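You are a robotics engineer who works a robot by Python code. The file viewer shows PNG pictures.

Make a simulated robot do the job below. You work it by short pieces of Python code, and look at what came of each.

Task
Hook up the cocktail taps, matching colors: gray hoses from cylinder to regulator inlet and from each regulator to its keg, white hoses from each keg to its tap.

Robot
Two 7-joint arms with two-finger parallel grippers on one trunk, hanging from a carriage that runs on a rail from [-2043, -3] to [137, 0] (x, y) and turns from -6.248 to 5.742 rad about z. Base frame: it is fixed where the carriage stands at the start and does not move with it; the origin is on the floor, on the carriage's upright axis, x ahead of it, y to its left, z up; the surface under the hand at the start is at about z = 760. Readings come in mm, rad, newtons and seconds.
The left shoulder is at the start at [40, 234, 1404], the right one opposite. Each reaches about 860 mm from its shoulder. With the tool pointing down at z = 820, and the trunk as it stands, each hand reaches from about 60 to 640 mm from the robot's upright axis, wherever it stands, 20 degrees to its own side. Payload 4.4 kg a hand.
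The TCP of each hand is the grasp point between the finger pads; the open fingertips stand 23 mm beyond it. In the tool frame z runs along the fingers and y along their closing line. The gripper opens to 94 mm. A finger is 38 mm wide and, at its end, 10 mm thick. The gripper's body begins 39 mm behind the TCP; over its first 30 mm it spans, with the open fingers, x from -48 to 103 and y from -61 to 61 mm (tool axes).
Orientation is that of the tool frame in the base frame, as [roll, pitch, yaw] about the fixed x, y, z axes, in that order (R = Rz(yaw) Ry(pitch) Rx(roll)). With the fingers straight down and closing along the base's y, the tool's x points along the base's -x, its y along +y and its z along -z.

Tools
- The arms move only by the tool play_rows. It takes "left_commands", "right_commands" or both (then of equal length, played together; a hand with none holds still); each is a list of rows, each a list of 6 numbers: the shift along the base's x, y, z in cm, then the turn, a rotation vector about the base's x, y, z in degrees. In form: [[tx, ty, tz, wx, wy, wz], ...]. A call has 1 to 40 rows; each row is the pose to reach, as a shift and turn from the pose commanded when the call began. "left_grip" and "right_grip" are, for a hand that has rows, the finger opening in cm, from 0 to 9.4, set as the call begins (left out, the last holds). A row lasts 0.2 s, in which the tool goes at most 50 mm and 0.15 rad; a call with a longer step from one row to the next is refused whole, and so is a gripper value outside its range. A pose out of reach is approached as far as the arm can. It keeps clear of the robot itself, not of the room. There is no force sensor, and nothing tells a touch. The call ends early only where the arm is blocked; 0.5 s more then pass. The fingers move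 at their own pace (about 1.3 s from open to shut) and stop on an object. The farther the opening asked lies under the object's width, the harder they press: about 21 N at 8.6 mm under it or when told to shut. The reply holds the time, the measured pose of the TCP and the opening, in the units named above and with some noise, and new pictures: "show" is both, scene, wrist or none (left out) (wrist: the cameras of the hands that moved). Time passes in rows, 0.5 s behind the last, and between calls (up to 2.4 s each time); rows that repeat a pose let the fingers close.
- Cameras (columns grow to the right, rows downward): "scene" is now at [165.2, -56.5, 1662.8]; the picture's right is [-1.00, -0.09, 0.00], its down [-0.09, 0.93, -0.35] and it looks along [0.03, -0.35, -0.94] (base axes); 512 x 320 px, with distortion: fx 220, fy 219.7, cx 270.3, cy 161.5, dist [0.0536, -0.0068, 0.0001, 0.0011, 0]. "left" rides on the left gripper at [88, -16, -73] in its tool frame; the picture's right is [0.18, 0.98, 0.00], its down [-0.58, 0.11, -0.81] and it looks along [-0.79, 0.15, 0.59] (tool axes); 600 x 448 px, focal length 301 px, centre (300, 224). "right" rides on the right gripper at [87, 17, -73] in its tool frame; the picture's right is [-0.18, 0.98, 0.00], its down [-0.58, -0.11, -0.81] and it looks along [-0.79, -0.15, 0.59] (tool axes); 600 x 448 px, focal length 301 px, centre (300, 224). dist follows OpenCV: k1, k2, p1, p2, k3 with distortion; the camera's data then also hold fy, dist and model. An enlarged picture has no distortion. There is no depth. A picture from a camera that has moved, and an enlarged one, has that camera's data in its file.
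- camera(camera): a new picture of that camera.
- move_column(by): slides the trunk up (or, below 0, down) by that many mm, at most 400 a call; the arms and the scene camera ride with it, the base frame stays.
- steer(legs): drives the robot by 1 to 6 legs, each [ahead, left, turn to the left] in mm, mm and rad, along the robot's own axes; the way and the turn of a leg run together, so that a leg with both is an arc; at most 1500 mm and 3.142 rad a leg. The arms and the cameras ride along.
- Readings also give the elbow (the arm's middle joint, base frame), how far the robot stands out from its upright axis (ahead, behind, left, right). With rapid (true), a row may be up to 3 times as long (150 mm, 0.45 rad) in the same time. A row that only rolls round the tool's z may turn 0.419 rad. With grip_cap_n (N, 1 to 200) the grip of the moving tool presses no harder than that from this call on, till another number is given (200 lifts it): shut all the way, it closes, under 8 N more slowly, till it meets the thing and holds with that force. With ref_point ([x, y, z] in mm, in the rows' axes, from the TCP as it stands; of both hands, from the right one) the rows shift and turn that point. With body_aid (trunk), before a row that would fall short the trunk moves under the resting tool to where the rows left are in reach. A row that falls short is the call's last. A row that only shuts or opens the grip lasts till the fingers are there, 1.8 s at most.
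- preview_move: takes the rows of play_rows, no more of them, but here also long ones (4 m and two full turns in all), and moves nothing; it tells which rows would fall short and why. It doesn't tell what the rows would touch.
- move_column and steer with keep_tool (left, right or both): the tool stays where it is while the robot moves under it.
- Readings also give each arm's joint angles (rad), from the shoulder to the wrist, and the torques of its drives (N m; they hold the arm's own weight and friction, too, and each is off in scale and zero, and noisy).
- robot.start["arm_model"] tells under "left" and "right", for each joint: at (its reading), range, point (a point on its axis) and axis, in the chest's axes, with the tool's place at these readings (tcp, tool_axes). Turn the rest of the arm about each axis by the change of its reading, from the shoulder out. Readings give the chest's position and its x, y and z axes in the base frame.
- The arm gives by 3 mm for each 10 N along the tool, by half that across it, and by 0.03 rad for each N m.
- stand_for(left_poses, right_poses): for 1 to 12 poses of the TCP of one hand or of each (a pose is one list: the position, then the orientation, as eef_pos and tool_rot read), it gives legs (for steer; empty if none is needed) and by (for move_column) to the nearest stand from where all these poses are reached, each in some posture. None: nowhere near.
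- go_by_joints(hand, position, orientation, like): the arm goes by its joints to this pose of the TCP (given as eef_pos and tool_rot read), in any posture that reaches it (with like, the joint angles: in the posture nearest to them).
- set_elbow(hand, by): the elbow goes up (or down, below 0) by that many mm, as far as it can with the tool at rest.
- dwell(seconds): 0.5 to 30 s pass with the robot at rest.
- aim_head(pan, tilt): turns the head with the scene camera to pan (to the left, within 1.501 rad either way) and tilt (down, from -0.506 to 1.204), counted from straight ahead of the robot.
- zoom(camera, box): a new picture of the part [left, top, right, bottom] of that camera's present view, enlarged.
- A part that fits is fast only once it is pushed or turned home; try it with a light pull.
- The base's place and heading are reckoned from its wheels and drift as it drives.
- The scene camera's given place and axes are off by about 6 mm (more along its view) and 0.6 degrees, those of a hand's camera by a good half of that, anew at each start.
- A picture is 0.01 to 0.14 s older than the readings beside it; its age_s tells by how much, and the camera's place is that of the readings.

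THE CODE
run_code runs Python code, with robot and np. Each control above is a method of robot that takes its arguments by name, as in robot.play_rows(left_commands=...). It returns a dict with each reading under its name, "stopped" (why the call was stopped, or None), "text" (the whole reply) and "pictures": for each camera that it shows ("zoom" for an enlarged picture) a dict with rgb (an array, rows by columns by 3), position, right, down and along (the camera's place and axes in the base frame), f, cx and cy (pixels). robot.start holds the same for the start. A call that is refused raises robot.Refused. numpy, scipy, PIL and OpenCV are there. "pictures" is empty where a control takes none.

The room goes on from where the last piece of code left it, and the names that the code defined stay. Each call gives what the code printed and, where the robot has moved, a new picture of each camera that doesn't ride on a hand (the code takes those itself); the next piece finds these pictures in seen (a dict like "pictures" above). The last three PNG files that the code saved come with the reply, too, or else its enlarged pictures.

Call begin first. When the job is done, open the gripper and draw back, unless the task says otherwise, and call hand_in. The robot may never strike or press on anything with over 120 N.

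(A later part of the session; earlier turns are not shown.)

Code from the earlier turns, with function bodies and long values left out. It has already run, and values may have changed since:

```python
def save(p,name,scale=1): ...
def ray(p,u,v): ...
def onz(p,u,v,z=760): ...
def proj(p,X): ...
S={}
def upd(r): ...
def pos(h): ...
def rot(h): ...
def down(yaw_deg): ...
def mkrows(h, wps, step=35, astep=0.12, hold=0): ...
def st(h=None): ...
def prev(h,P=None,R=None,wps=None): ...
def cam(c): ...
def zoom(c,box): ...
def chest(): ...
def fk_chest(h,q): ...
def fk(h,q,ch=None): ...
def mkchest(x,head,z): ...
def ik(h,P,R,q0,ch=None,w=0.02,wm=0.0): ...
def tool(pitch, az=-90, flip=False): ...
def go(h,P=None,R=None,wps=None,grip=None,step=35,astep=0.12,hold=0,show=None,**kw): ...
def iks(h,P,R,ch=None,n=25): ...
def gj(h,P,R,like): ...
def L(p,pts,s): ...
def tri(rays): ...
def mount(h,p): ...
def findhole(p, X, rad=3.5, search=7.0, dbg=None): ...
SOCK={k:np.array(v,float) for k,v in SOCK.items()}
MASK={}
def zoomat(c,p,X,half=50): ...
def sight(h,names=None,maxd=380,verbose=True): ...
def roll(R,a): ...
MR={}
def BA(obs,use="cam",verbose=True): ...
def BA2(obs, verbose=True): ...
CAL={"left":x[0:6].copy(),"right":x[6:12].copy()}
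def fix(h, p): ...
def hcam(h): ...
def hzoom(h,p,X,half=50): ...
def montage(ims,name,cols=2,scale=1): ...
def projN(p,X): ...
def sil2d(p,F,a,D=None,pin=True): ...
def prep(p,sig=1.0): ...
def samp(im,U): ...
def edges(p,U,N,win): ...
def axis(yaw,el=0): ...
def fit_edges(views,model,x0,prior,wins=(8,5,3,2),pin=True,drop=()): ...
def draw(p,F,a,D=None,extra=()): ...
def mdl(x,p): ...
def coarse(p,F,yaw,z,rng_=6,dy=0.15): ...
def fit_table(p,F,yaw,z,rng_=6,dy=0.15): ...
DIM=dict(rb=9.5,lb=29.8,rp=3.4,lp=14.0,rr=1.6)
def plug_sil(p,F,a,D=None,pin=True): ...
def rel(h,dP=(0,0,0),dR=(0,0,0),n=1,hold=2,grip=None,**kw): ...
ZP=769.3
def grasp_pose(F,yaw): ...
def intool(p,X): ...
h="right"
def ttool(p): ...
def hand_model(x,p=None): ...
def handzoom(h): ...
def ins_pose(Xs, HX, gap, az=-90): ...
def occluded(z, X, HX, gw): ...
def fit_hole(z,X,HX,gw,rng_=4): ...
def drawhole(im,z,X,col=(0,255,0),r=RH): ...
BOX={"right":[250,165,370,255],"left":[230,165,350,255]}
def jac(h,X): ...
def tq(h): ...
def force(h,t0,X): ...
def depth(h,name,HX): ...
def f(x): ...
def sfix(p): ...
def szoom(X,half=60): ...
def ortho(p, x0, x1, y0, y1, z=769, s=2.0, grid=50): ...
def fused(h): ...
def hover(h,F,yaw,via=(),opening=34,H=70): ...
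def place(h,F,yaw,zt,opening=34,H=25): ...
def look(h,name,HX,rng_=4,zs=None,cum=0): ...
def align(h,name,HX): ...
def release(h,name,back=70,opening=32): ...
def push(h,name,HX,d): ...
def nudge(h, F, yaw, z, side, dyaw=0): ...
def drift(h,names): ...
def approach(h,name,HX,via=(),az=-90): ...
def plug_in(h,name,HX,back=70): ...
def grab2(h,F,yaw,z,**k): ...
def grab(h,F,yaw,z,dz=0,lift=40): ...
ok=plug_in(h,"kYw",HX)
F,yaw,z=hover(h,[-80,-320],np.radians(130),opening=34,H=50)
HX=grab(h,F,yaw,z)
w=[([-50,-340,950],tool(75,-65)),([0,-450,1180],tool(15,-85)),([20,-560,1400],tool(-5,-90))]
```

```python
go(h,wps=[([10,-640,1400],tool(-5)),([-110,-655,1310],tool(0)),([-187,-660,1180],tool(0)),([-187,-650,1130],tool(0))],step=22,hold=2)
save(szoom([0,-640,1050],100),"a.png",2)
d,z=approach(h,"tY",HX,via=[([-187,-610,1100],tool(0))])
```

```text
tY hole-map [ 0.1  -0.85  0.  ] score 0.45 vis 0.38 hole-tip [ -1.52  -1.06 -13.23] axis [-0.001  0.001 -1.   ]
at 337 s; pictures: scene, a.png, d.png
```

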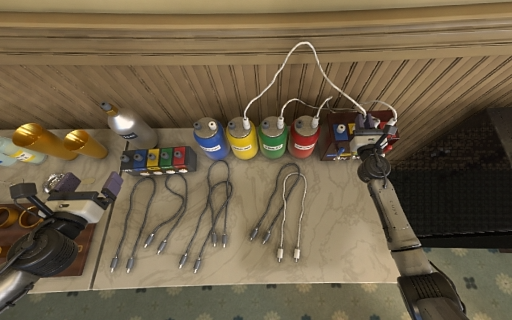

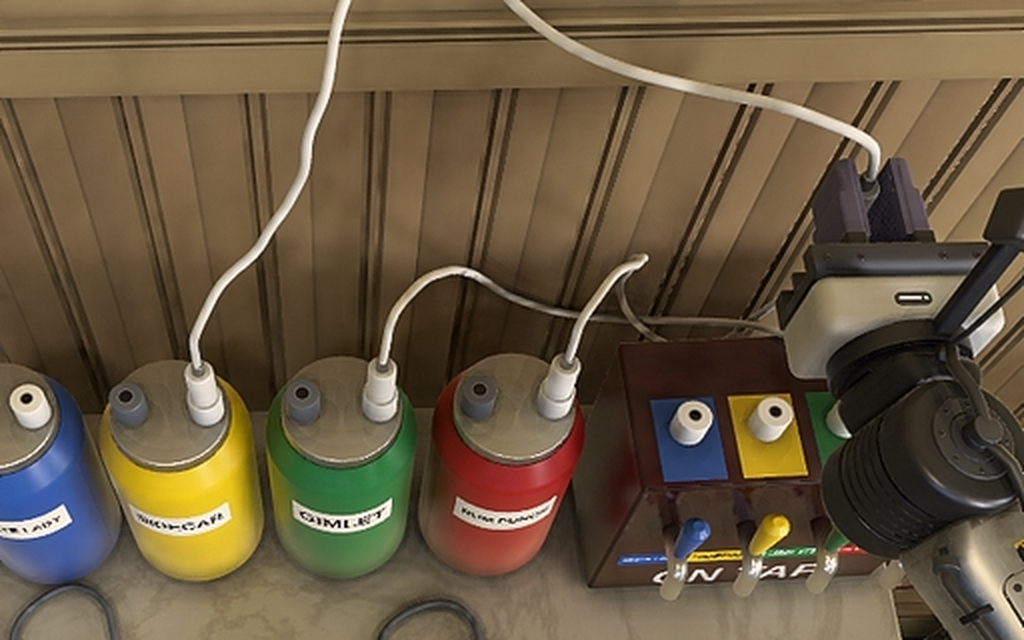

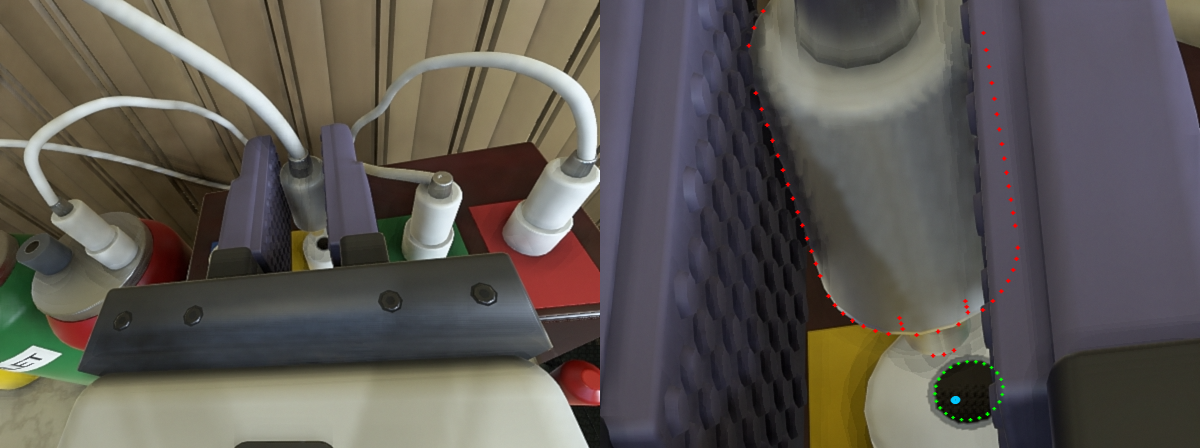

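```python
ok=plug_in(h,"tY",HX)
if ok:
    go(h,wps=[([-190,-440,1050],tool(0,-90)),([-260,-330,1060],tool(30))],hold=1)
    z=szoom([250,-340,769],110); save({"rgb":ortho(z,-80,520,-600,-130,s=2.0)},"d.png")
```

```text
tY hole-map [ 0.1  -0.85  0.  ] score 0.45 vis 0.38 hole-tip [ -1.52  -1.06 -13.23] axis [-0.001  0.001 -1.   ]
tY hole-map [ 0.35 -0.4   0.  ] score 0.47 vis 0.40 hole-tip [-0.49  1.29 -6.8 ] axis [ 0. -0. -1.]
tY hole-map [-0.2 -0.7  0. ] score 0.40 vis 0.40 hole-tip [ 0.45 -0.02 -4.06] axis [-0.001 -0.001 -1.   ]
depth:force 1.9:-1 2.4:0 4.8:2 7.8:3 8.2:5 9.5:9 10.6:10 10.9:12 13.2:10 14.8:10 14.8:10 15.2:17 last F [-2.1  3.5 16.8]
pull 14.8:6 15.0:-1 15.0:-5 held
at 354 s; pictures: scene, b.png, c.png, d.png
```

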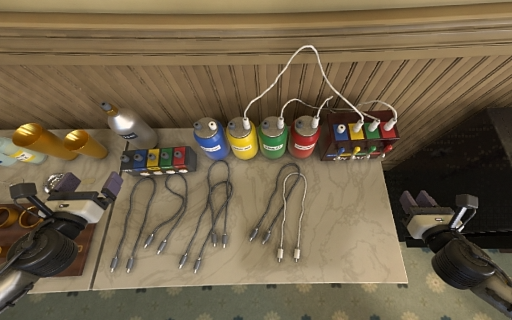

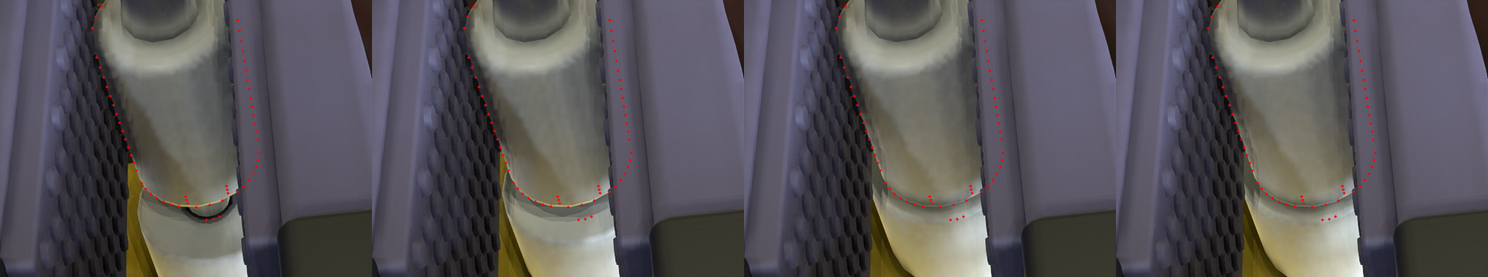

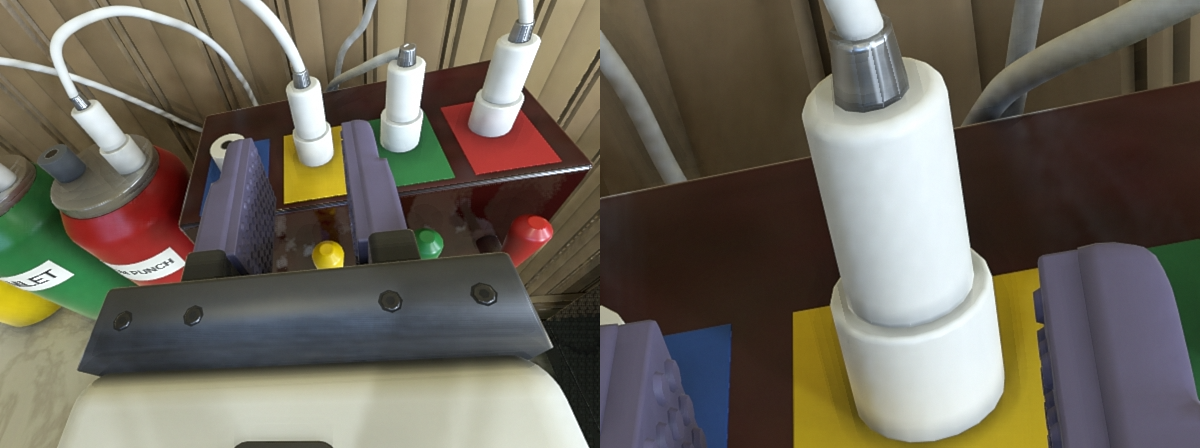

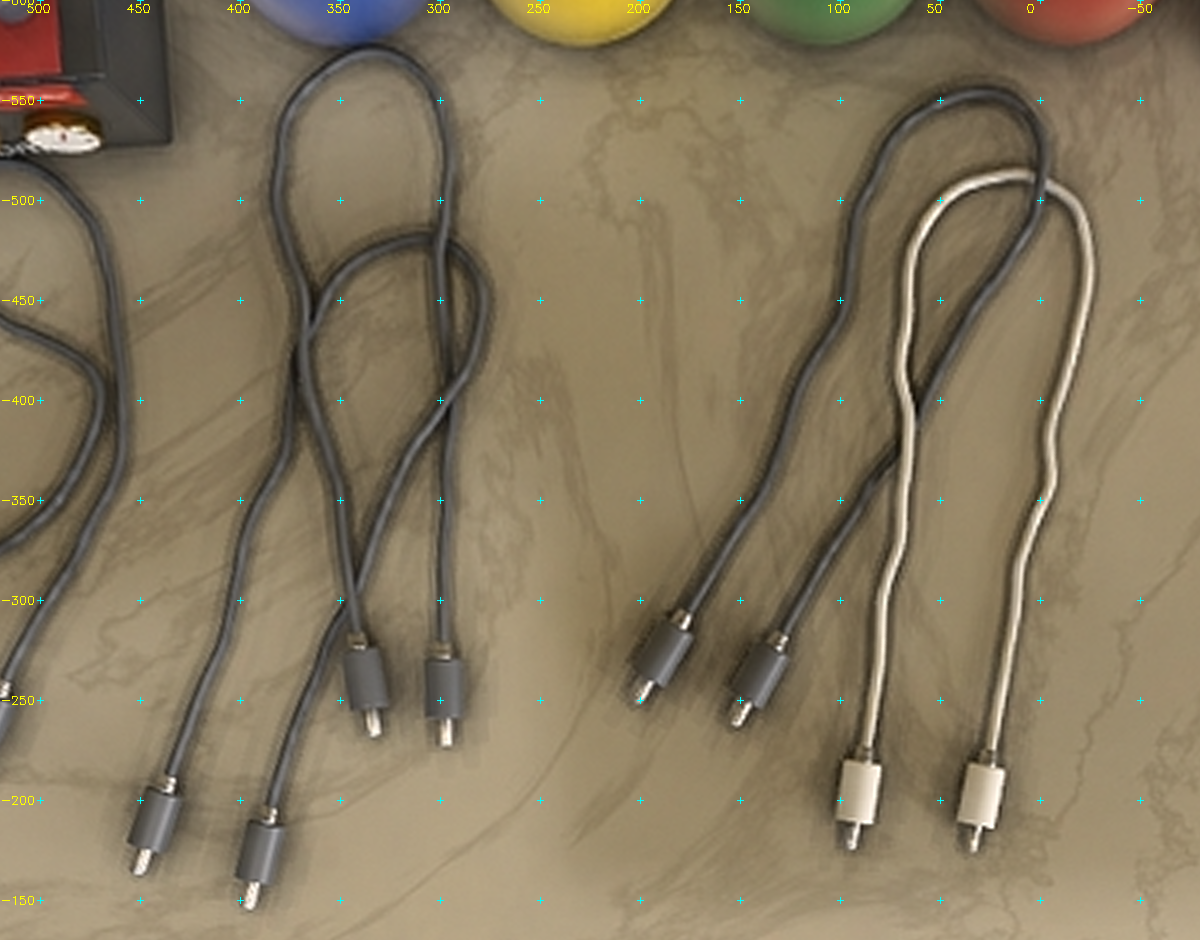

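```python
h="left"
DIM["rp"]=4.0
via=[([400,-340,1050],tool(40,-100)),([220,-290,930],tool(85,-115))]
P,R=grasp_pose(np.array([196,-260,ZP]),np.radians(60)); prev(h,wps=via+[(P,R)])
F,yaw,z=hover(h,[196,-260],np.radians(60),via=via,opening=34); st(h)
```

```text
every row is in reach
plug [ 194.8 -260.8  769.3] yaw 59.8 e 0.44 in tool [-23.1  -0.5  39.2] | free [ 195.02 -259.86  768.06    1.05   -0.04]
left [ 182.4 -280.6  807.6] [-179.9   -0.1 -120. ] grip 34.0 q [0.185, 0.356, -1.121, 1.646, 0.323, -1.41, -2.583] elbow [460.4, -123.2, 1053.0]
at 359 s; pictures: scene, a.png
```

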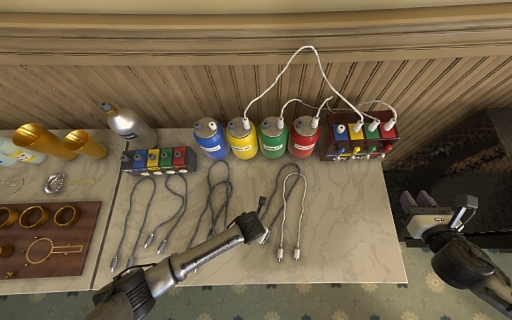

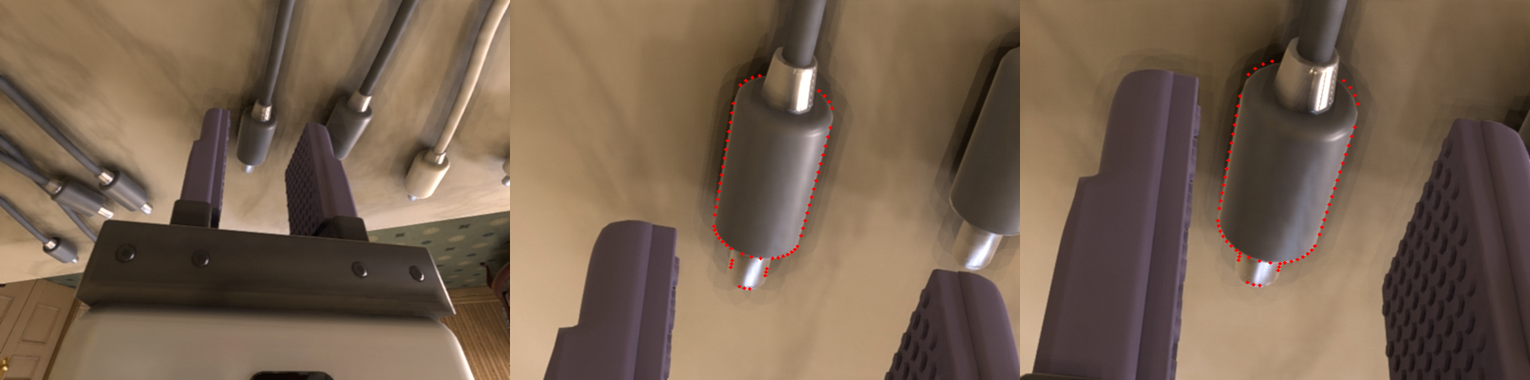

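```python
HX=grab(h,F,yaw,z,lift=25)
place(h,[266,-308],np.radians(52),786.0,opening=30); st(h)
go(h,wps=[([300,-280,950],tool(80,-105)),([480,-330,1080],tool(40))],hold=1)
z=szoom([170,-340,769],90); save({"rgb":ortho(z,-80,420,-600,-130,s=2.0)},"d.png")
```

```text
down: tcp z 784.6 F [0.4 0.  0.3] expected in tool [-24.8  -0.9  15.4]
in hand [-25.149   1.191  15.544  -0.   ] 0.27 lifted [-25.355   1.198  15.668   0.003] 0.13 grip 17.7
left [ 250.9 -325.5  817.1] [ 179.9    0.2 -128.1] grip 29.5 q [0.304, 0.508, -1.152, 1.655, 0.497, -1.339, -2.763] elbow [511.4, -158.3, 1082.2]
at 371 s; pictures: scene, b.png, d.png
```

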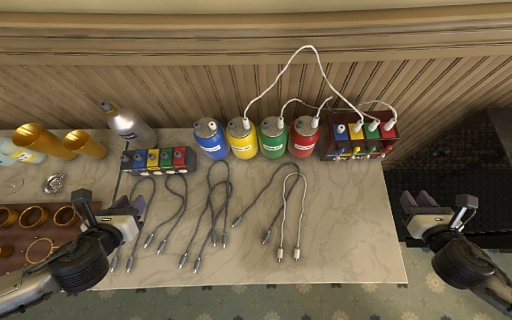

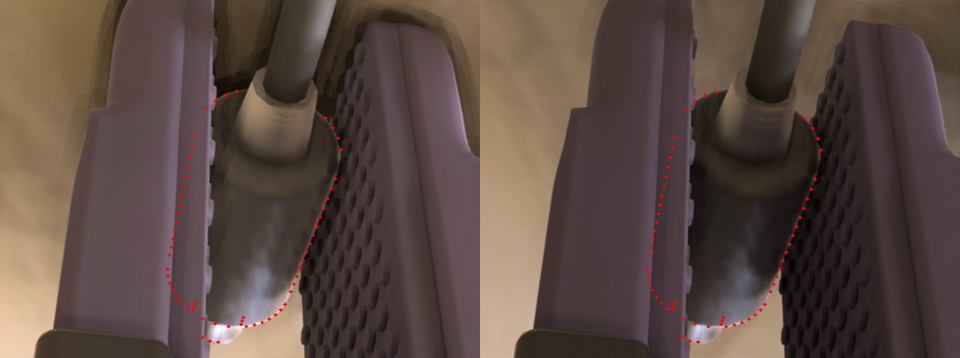

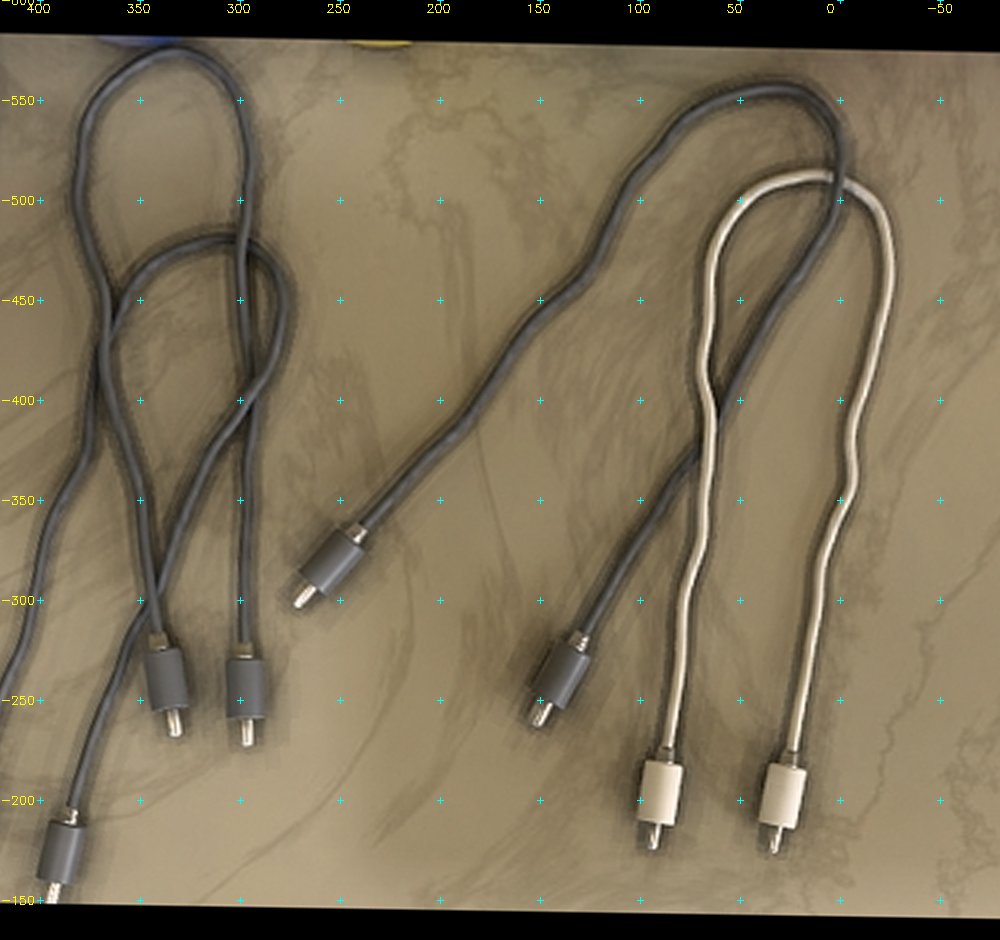

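```python
CAL["left"][:3]+=MR["left"].T@np.array([0,-1.1,0])
DIM["rp"]=3.4
F,yaw,z=hover(h,[91,-190],np.radians(87),via=[([200,-260,950],tool(80,-95))],opening=34)
HX=grab(h,F,yaw,z,lift=65)
place(h,[222,-232],np.radians(57),786.0,opening=30,H=65); st(h)
go(h,wps=[([300,-250,950],tool(80,-105)),([480,-330,1080],tool(40))],hold=1)
z=szoom([170,-340,769],95); save({"rgb":ortho(z,-80,420,-600,-130,s=2.0)},"d.png")
```

```text
!! off target [-3.5 -1.3 -1.9] 
plug [  93.  -187.6  769.3] yaw 81.1 e 0.47 in tool [-23.7   1.8  40.2] | free [  92.99 -188.17  769.76    1.42   -0.01]
down: tcp z 783.6 F [-0.4  0.2 -0. ] expected in tool [-25.    0.8  14.3]
in hand [-24.481  -0.091  15.44   -0.002] 0.16 lifted [-24.694  -0.079  15.545  -0.001] 0.26 grip 17.6
left [ 207.8 -254.1  817. ] [-179.9    0.1 -122.8] grip 29.7 q [0.175, 0.452, -1.182, 1.756, 0.332, -1.41, -2.56] elbow [492.1, -115.2, 1059.6]
!! off target [-1.2  3.9  1.7]
at 390 s; pictures: scene, a.png, b.png, d.png
```

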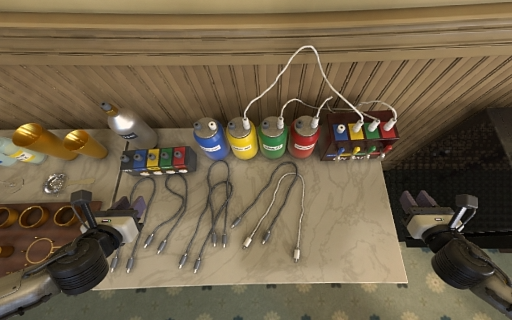

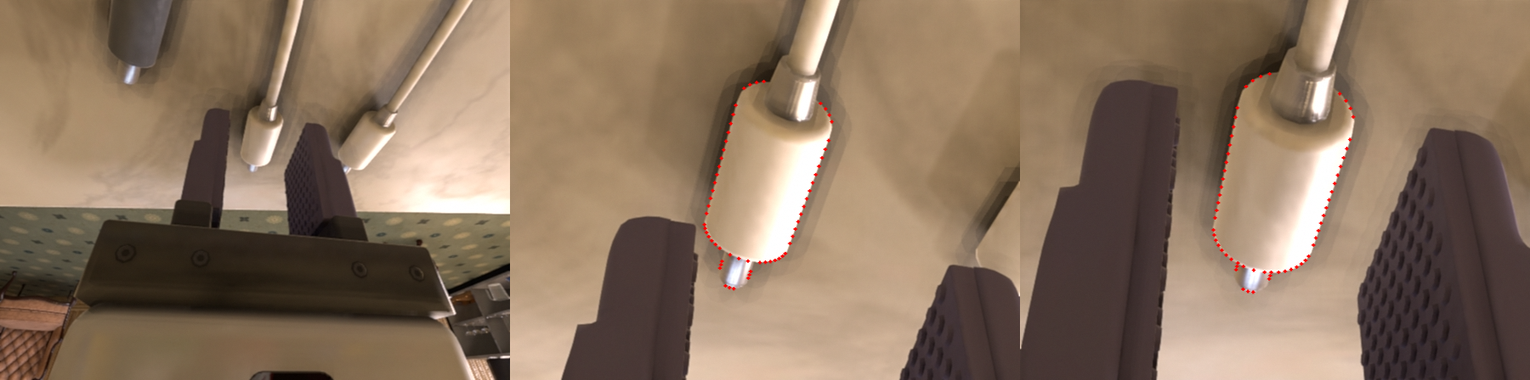

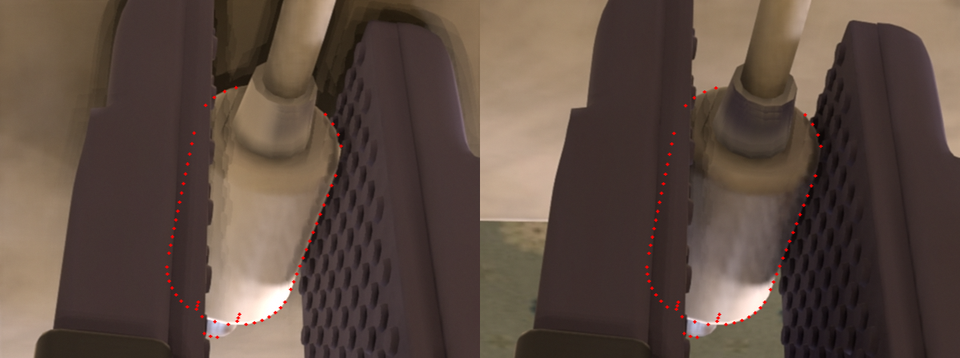

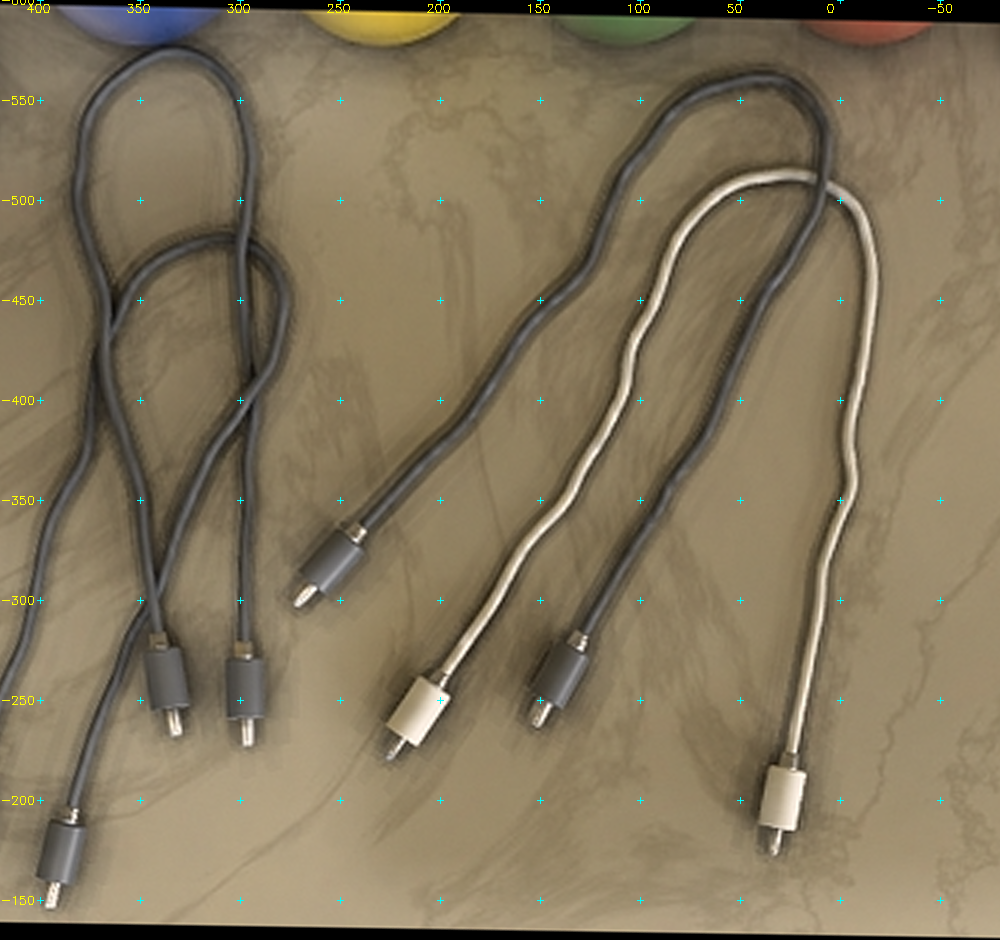

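```python
zc=szoom([660,-650,1040],43); save(zc,"a.png",1.5)
go(h,[560,-470,1040],tool(10),hold=2); p=hcam(h); save(p,"b.png",1.5); st(h)
```

```text
left [ 560.5 -469.9 1040.3] [180.  -80.2 -90. ] grip 29.7 q [-0.213, 1.018, -0.353, 1.836, -1.03, -0.463, -1.147] elbow [669.0, -31.7, 1195.6]
at 392 s; pictures: scene, a.png, b.png
```

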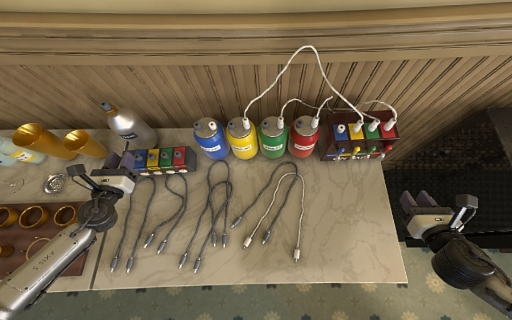

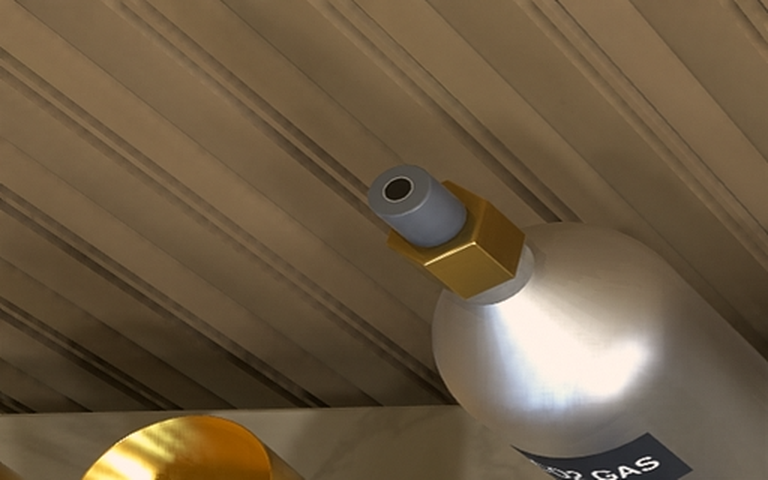

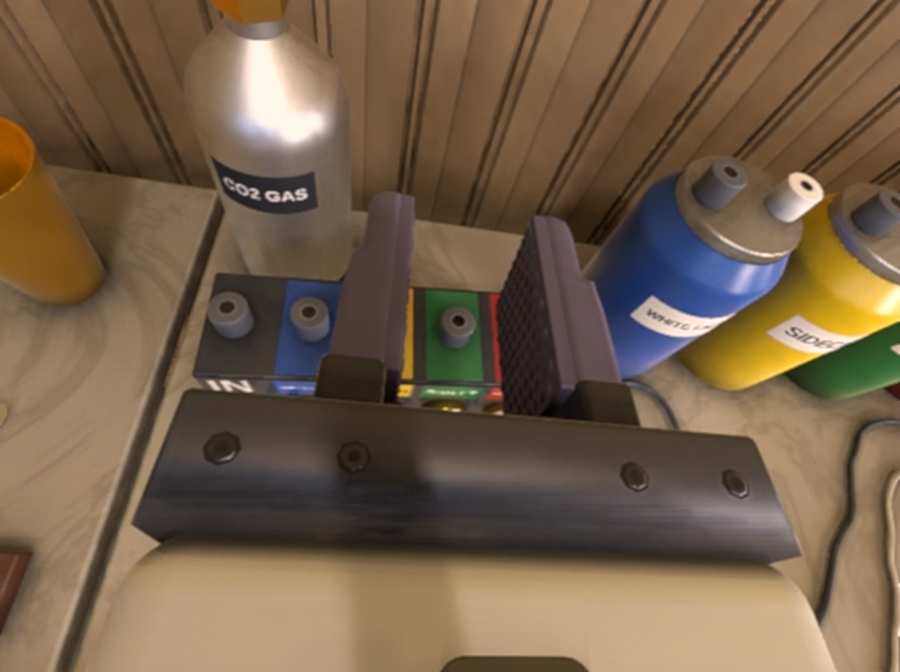

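```python
RH=4.35
RAYS={}
def sight2(h,names,rng_=7):
    p=hcam(h); got=[]
    for n in names:
        X=SOCK[n]; u,v=proj(p,X)
        if not(20<u<580 and 20<v<428) or MASK[h][int(v),int(u)]: continue
        z=hzoom(h,p,X); Xh,sc,vis=fit_hole(z,X,None,200,rng_); got.append((n,round(float(sc),2),(Xh-X)[:2].round(1)))
        if sc>0.15: d=Xh-z["position"]; RAYS.setdefault(n,[]).append((z["position"],d/np.linalg.norm(d)))
    print(got); return p
RN=["rIN","rB","rY","rG","rR"]
for n,c in zip(RN,[(675,-550),(622,-552),(572,-555),(523,-558),(473,-561)]): SOCK[n]=np.array([*c,871.])
go(h,[600,-440,980],tool(10),grip=94,hold=3); p=hcam(h); save(p,"a.png",1.5)
go(h,[640,-540,1150],tool(5),hold=2); p2=hcam(h); save(p2,"b.png",1.5); st(h)
```

```text
left [ 642.4 -541.  1148.4] [177.6 -84.8 -87.7] grip 94.0 q [-0.033, 1.185, -0.291, 1.724, -0.934, -0.302, -1.031] elbow [699.7, -71.4, 1252.8]
at 395 s; pictures: scene, a.png, b.png
```

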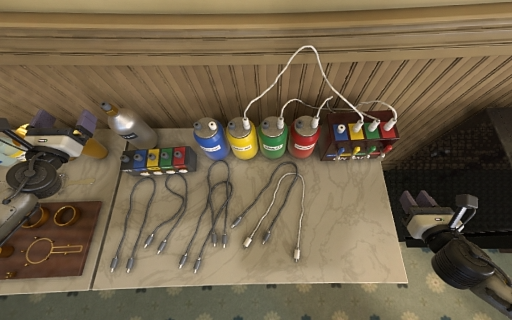

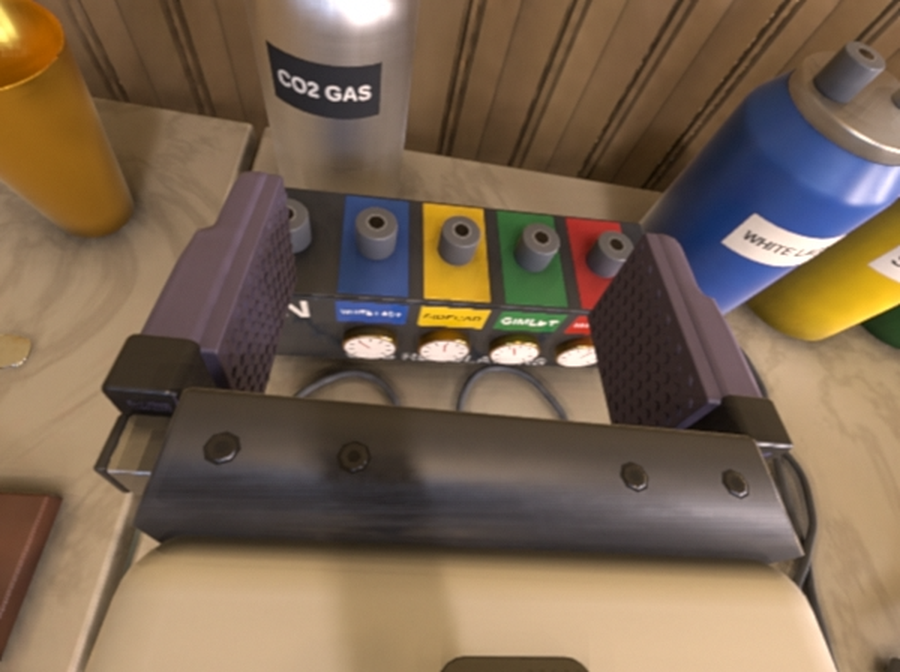

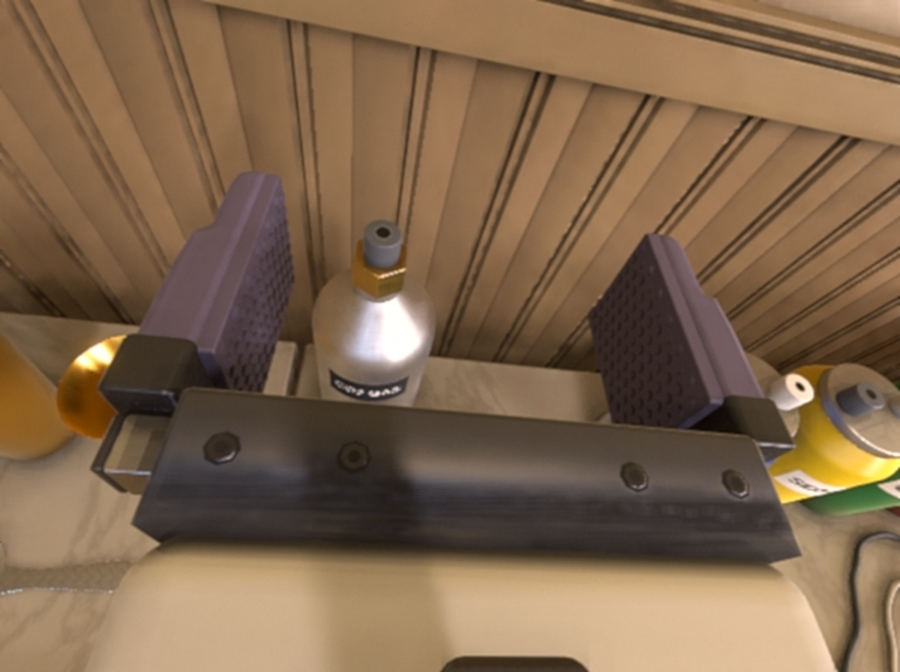

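```python
X,e=tri([ray(zc,398/1.5,188/1.5),ray(p2,383/1.5,233/1.5)]); print("cyl",X,e); SOCK["cyl"]=X
for n,uv in zip(RN[1:],[(376,221),(461,229),(541,237),(617,246)]): SOCK[n]=onz(p,uv[0]/1.5,uv[1]/1.5,871); print(n,SOCK[n])
SOCK["rIN"]=SOCK["rB"]+(SOCK["rB"]-SOCK["rY"])*1.0
sight2(h,["cyl"])
for P,R,ns in [([650,-620,1130],tool(10),["cyl"]),([640,-660,1130],tool(35),["cyl"]),([600,-590,1120],tool(10,-60),["cyl"]),([600,-450,1080],tool(15),RN),([630,-500,980],tool(25),RN),([530,-520,980],tool(30),RN),([600,-430,930],tool(10),RN),([510,-440,940],tool(10,-75),RN),([660,-460,950],tool(15,-105),RN)]:
    go(h,P,R,hold=2); sight2(h,ns)
for n in RAYS: print(n,tri(RAYS[n]))
```

```text
cyl [ 667.30023919 -680.09246842 1028.69066234] [0.1, 0.1]
rB [ 628.8095587  -557.97627416  871.        ]
rY [ 579.21587047 -561.11877564  871.        ]
rG [ 529.40650889 -563.91304498  871.        ]
rR [ 479.18519534 -565.62203878  871.        ]
[('cyl', 0.24, array([-0.4,  0.1]))]
[('cyl', 0.21, array([-0.5,  0.8]))]
[('cyl', 0.15, array([0.4, 0.8]))]
[('cyl', 0.23, array([ 0.8, -0.3]))]
[('rB', 0.16, array([-0.5,  1.8])), ('rY', 0.16, array([-0.6,  1.5])), ('rG', 0.2, array([-0.2,  0.1])), ('rR', 0.23, array([ 0.4, -1.5]))]
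[('rIN', 0.17, array([0.4, 2. ])), ('rB', 0.16, array([0.5, 0.6])), ('rY', 0.18, array([0.5, 0.5]))]
[('rIN', 0.37, array([-0.6,  0.6])), ('rY', 0.17, array([0.2, 0.3])), ('rG', 0.16, array([0.5, 1.1])), ('rR', 0.16, array([ 1.1, -0.4]))]
[('rIN', 0.24, array([0.3, 2.6])), ('rB', 0.24, array([-0.3,  2.4])), ('rY', 0.25, array([-0.1,  2.2])), ('rG', 0.25, array([0.9, 1. ])), ('rR', 0.24, array([ 1.5, -0.5]))]
[('rIN', 0.23, array([-0.6,  0.2])), ('rB', 0.24, array([0.2, 0.9])), ('rY', 0.24, array([0.4, 0.8])), ('rG', 0.23, array([-0. , -0.6])), ('rR', 0.23, array([ 1.2, -2.2]))]
[('rIN', 0.25, array([0.2, 1.4])), ('rB', 0.24, array([1. , 1.4])), ('rY', 0.25, array([1. , 1.1])), ('rG', 0.28, array([1.4, 0.7])), ('rR', 0.27, array([ 2.1, -0.9]))]
cyl (array([ 666.83703435, -677.88305149, 1031.3205947 ]), [0.3, 0.1, 0.4])
rB (array([ 628.97511635, -557.24636783,  870.07429699]), [0.9, 0.5, 0.6, 0.7, 0.5])
rY (array([ 579.27909151, -560.68721794,  870.07105693]), [1.1, 0.4, 0.4, 0.7, 0.7, 0.4])
rG (array([ 529.69127084, -563.67712869,  870.66528221]), [0.6, 0.8, 0.4, 0.9, 0.6])
rR (array([ 480.38800286, -566.67065098,  871.06580196]), [0.7, 0.6, 0.4, 0.7, 0.6])
rIN (array([ 678.70631442, -554.19181703,  869.88047593]), [1.0, 0.4, 0.7, 1.2, 0.2])
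at 408 s; pictures: scene, 874_zoom.png, 875_zoom.png, 876_zoom.png
```

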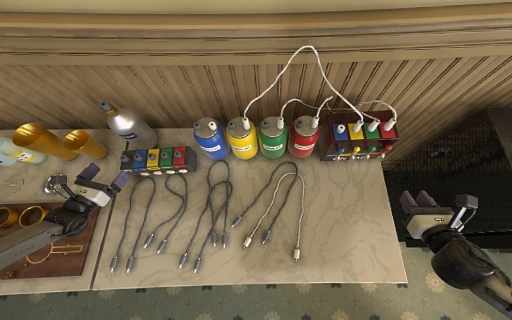

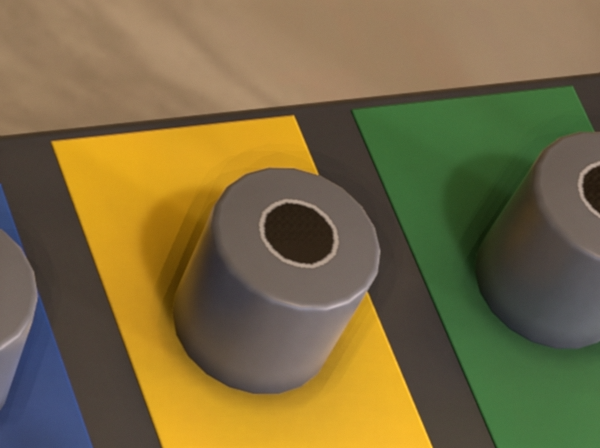

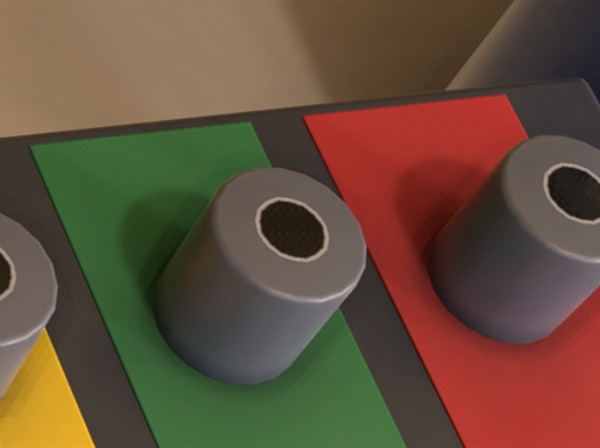

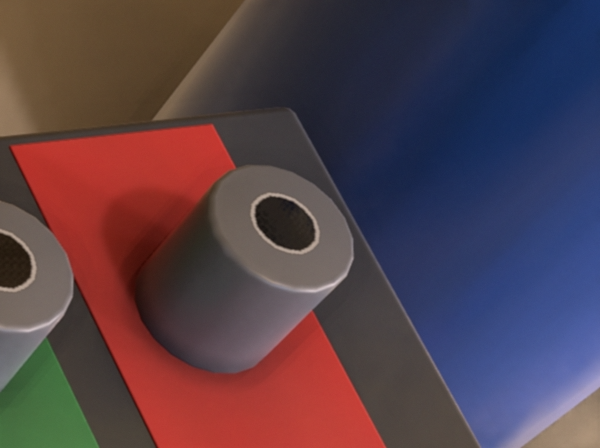

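```python
for n in RAYS: SOCK[n]=tri(RAYS[n])[0]
for n in RN: SOCK[n][2]=870.1
p=hcam(h); z=hzoom(h,p,SOCK["rY"])
for RH in(4.2,4.35,4.5,4.65,4.8): print(RH,fit_hole(z,SOCK["rY"],None,200,2)[:2])
DIM["rp"]=4.1
go(h,[560,-380,1000],tool(30),grip=30)
F,yaw,z=hover(h,[263,-307],np.radians(52),via=[([320,-300,930],tool(85,-115))],opening=30); st(h)
```

```text
4.2 (array([ 579.62909151, -560.93721794,  870.1       ]), np.float32(0.21260607))
4.35 (array([ 579.72909151, -560.68721794,  870.1       ]), np.float32(0.24488948))
4.5 (array([ 579.47909151, -560.28721794,  870.1       ]), np.float32(0.35236254))
4.65 (array([ 579.47909151, -560.23721794,  870.1       ]), np.float32(0.47730038))
4.8 (array([ 579.47909151, -560.23721794,  870.1       ]), np.float32(0.47888064))
!! off target [-3.9 -1.3 -0.4] 
plug [ 264.8 -307.4  769.3] yaw 49.2 e 0.49 in tool [-23.3   0.6  39.7] | free [ 264.84 -307.41  768.87    0.86   -0.04]
left [ 249.5 -324.7  809.5] [ 179.9    0.1 -130.9] grip 29.9 q [0.784, 0.525, -1.864, 1.625, 0.733, -1.037, -2.395] elbow [514.6, -274.7, 1157.7]
at 414 s; pictures: scene, a.png
```

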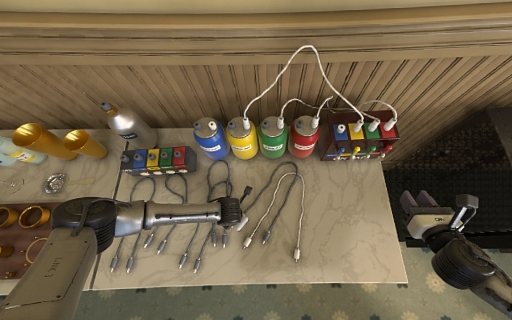

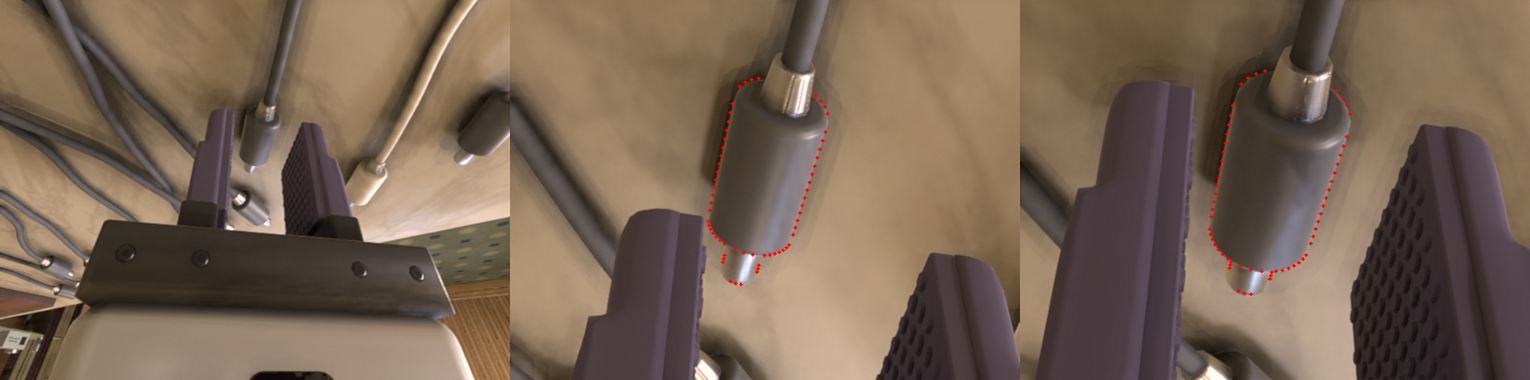

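```python
def kind(k):
    global RH
    RH=4.7 if k=="gray" else 3.8; DIM["rp"]=4.3 if k=="gray" else 3.4
kind("gray"); BOX["left"]=[228,165,348,255]
HX=grab(h,F,yaw,z)
P,R=ins_pose(SOCK["kBg"],HX,12); w=[([290,-300,950],tool(75,-115)),([380,-420,1060],tool(0,-90))]
prev(h,wps=w+[(P+[0,0,30],R),(P-[0,0,38],R)])
go(h,wps=w,step=30,hold=1)
d,z=approach(h,"kBg",HX,via=[([395,-570,1065],tool(0))]); st(h)
```

```text
down: tcp z 782.7 F [0.4 0.2 1.6] expected in tool [-24.6  -0.3  13.4]
in hand [-25.245   0.066  15.635   0.007] 0.46 lifted [-25.414   0.072  15.724   0.009] 0.20 grip 17.4
every row is in reach
code29:20: RuntimeWarning: Mean of empty slice.
  sc.append((np.clip((a-b)/(a+b+10),-0.1,0.5)-0.5*np.abs(b-c)/(b+c+10))[:,ok].mean(1))
numpy/_core/_methods.py:136: RuntimeWarning: invalid value encountered in divide
  ret = um.true_divide(
kBg hole-map [-3.9 -4.4  0. ] score 0.00 vis 0.27 hole-tip [ -2.02  -4.43 -11.34] axis [-0.002  0.    -1.   ]
left [ 377.5 -618.9 1020.5] [163.1 -89.6 -73.3] grip 17.4 q [0.754, 0.719, -1.45, 1.464, -0.963, -0.946, -0.984] elbow [574.1, -254.1, 1182.1]
at 426 s; pictures: scene, b.png, d.png
```

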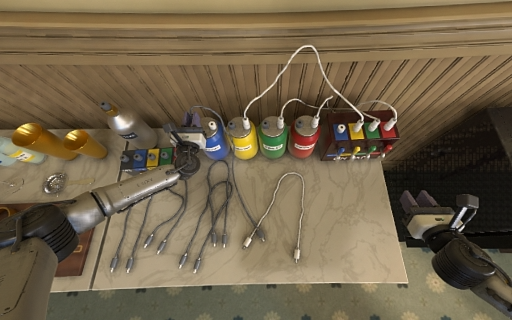

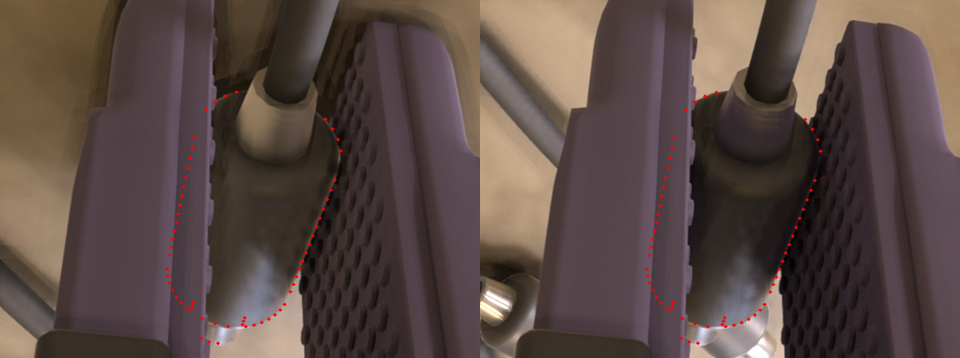

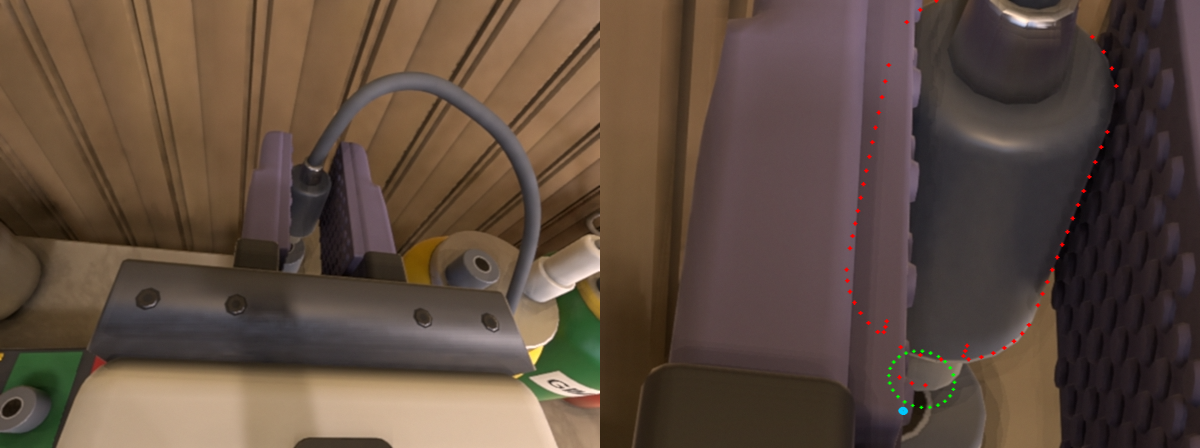

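```python
def align(h,name,HX,off=None):
    off=(5.0 if h=="left" else 0.0) if off is None else off
    o=-rot(h).apply([0,off,0]); o[2]=0
    zs=[];cum=0;ims=[]
    d,ab,im,z=look(h,name,HX,4,zs,cum); ims.append(im); assert z["sc"]>0.15
    m=np.array([d[0],d[1],d[2]+8])+o
    F,a,_=hand_model(HX); tipoff=z["tR"]@(F+a*DIM["lp"])
    rel(h,m,np.cross(ab,[0,0,-1]),n=2,hold=3,ref_point=[float(v) for v in tipoff]); cum+=m[2]
    d,ab,im,z=look(h,name,HX,3,zs,cum); ims.append(im); assert z["sc"]>0.15
    if off:
        m=np.array([d[0],d[1],d[2]+6])+o*0.5; rel(h,m,hold=2); cum+=m[2]
        d,ab,im,z=look(h,name,HX,2,zs,cum); ims.append(im); assert z["sc"]>0.15
    m=np.array([d[0]*0.95,d[1]*0.9,d[2]+4.5]); rel(h,m,hold=2); cum+=m[2]
    d,ab,im,z=look(h,name,HX,1.5,zs,cum); ims.append(im)
    if not z["sc"]>0.2 or off: d[:2]=np.clip(np.nan_to_num(d[:2]),-1,1)*(0.5 if z["sc"]>0.2 else 0)
    montage(ims,"a.png",len(ims),0.8 if len(ims)==3 else 0.65)
    return d
def approach(h,name,HX,via=(),az=-90):
    P,R=ins_pose(SOCK[name],HX,13,az)
    if h=="left": P=P-R.apply([0,6,0])
    go(h,wps=list(via)+[(P+[0,0,22],R),(P,R)],step=25,hold=3)
    d,ab,im1,z=look(h,name,HX); montage([cam(h),im1],"d.png"); return d,z
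rel(h,[8,0,2],hold=2)
d=align(h,"kBg",HX); print(d)
```

```text
kBg hole-map [ 0.65 -0.2   0.  ] score 0.34 vis 0.60 hole-tip [ -6.44  -0.88 -12.91] axis [-0.002 -0.002 -1.   ]
kBg hole-map [ 0.2 -1.3  0. ] score 0.46 vis 0.56 hole-tip [-5.89  0.23 -8.09] axis [ 0.    -0.002 -1.   ]
kBg hole-map [ 0.   -1.05  0.  ] score 0.45 vis 0.33 hole-tip [-2.73 -0.93 -6.09] axis [-0.002 -0.002 -1.   ]
kBg hole-map [ 0.15 -0.35  0.  ] score 0.30 vis 0.25 hole-tip [ 0.23  0.96 -4.48] axis [-0.002 -0.001 -1.   ]
[ 0.11259622  0.47817938 -4.48259836]
at 429 s; pictures: scene, a.png
```

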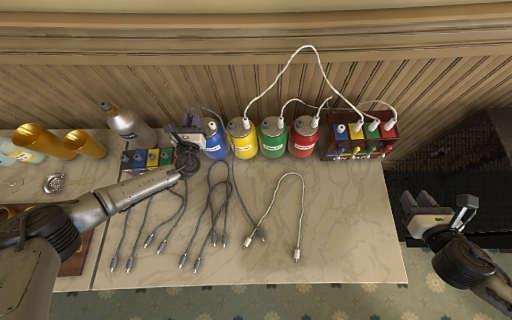

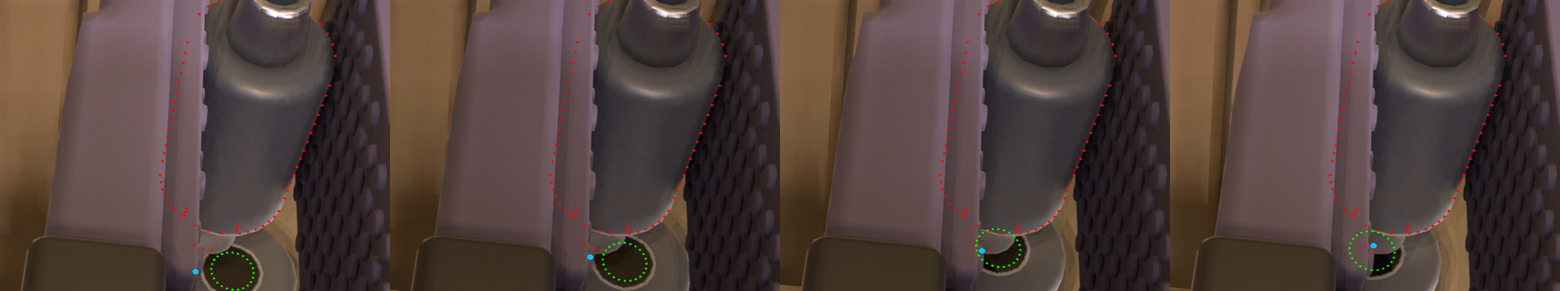

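```python
drawhole.__defaults__=((0,255,0),4.7)
ok=push(h,"kBg",HX,d)
if ok:
    release(h,"kBg")
    go(h,wps=[([400,-440,1050],tool(0,-90)),([520,-330,1080],tool(30))],hold=1)
    z=szoom([200,-340,769],95); save({"rgb":ortho(z,-50,450,-600,-130,s=2.0)},"d.png")
```

```text
depth:force 1.1:0 3.2:1 5.3:3 6.5:3 8.0:5 9.9:9 10.1:11 12.1:10 13.8:10 15.3:12 15.3:14 14.8:19 last F [-1.6  5.1 18.6]
pull 14.8:12 15.2:-2 15.2:-3 held
at 444 s; pictures: scene, b.png, c.png, d.png
```

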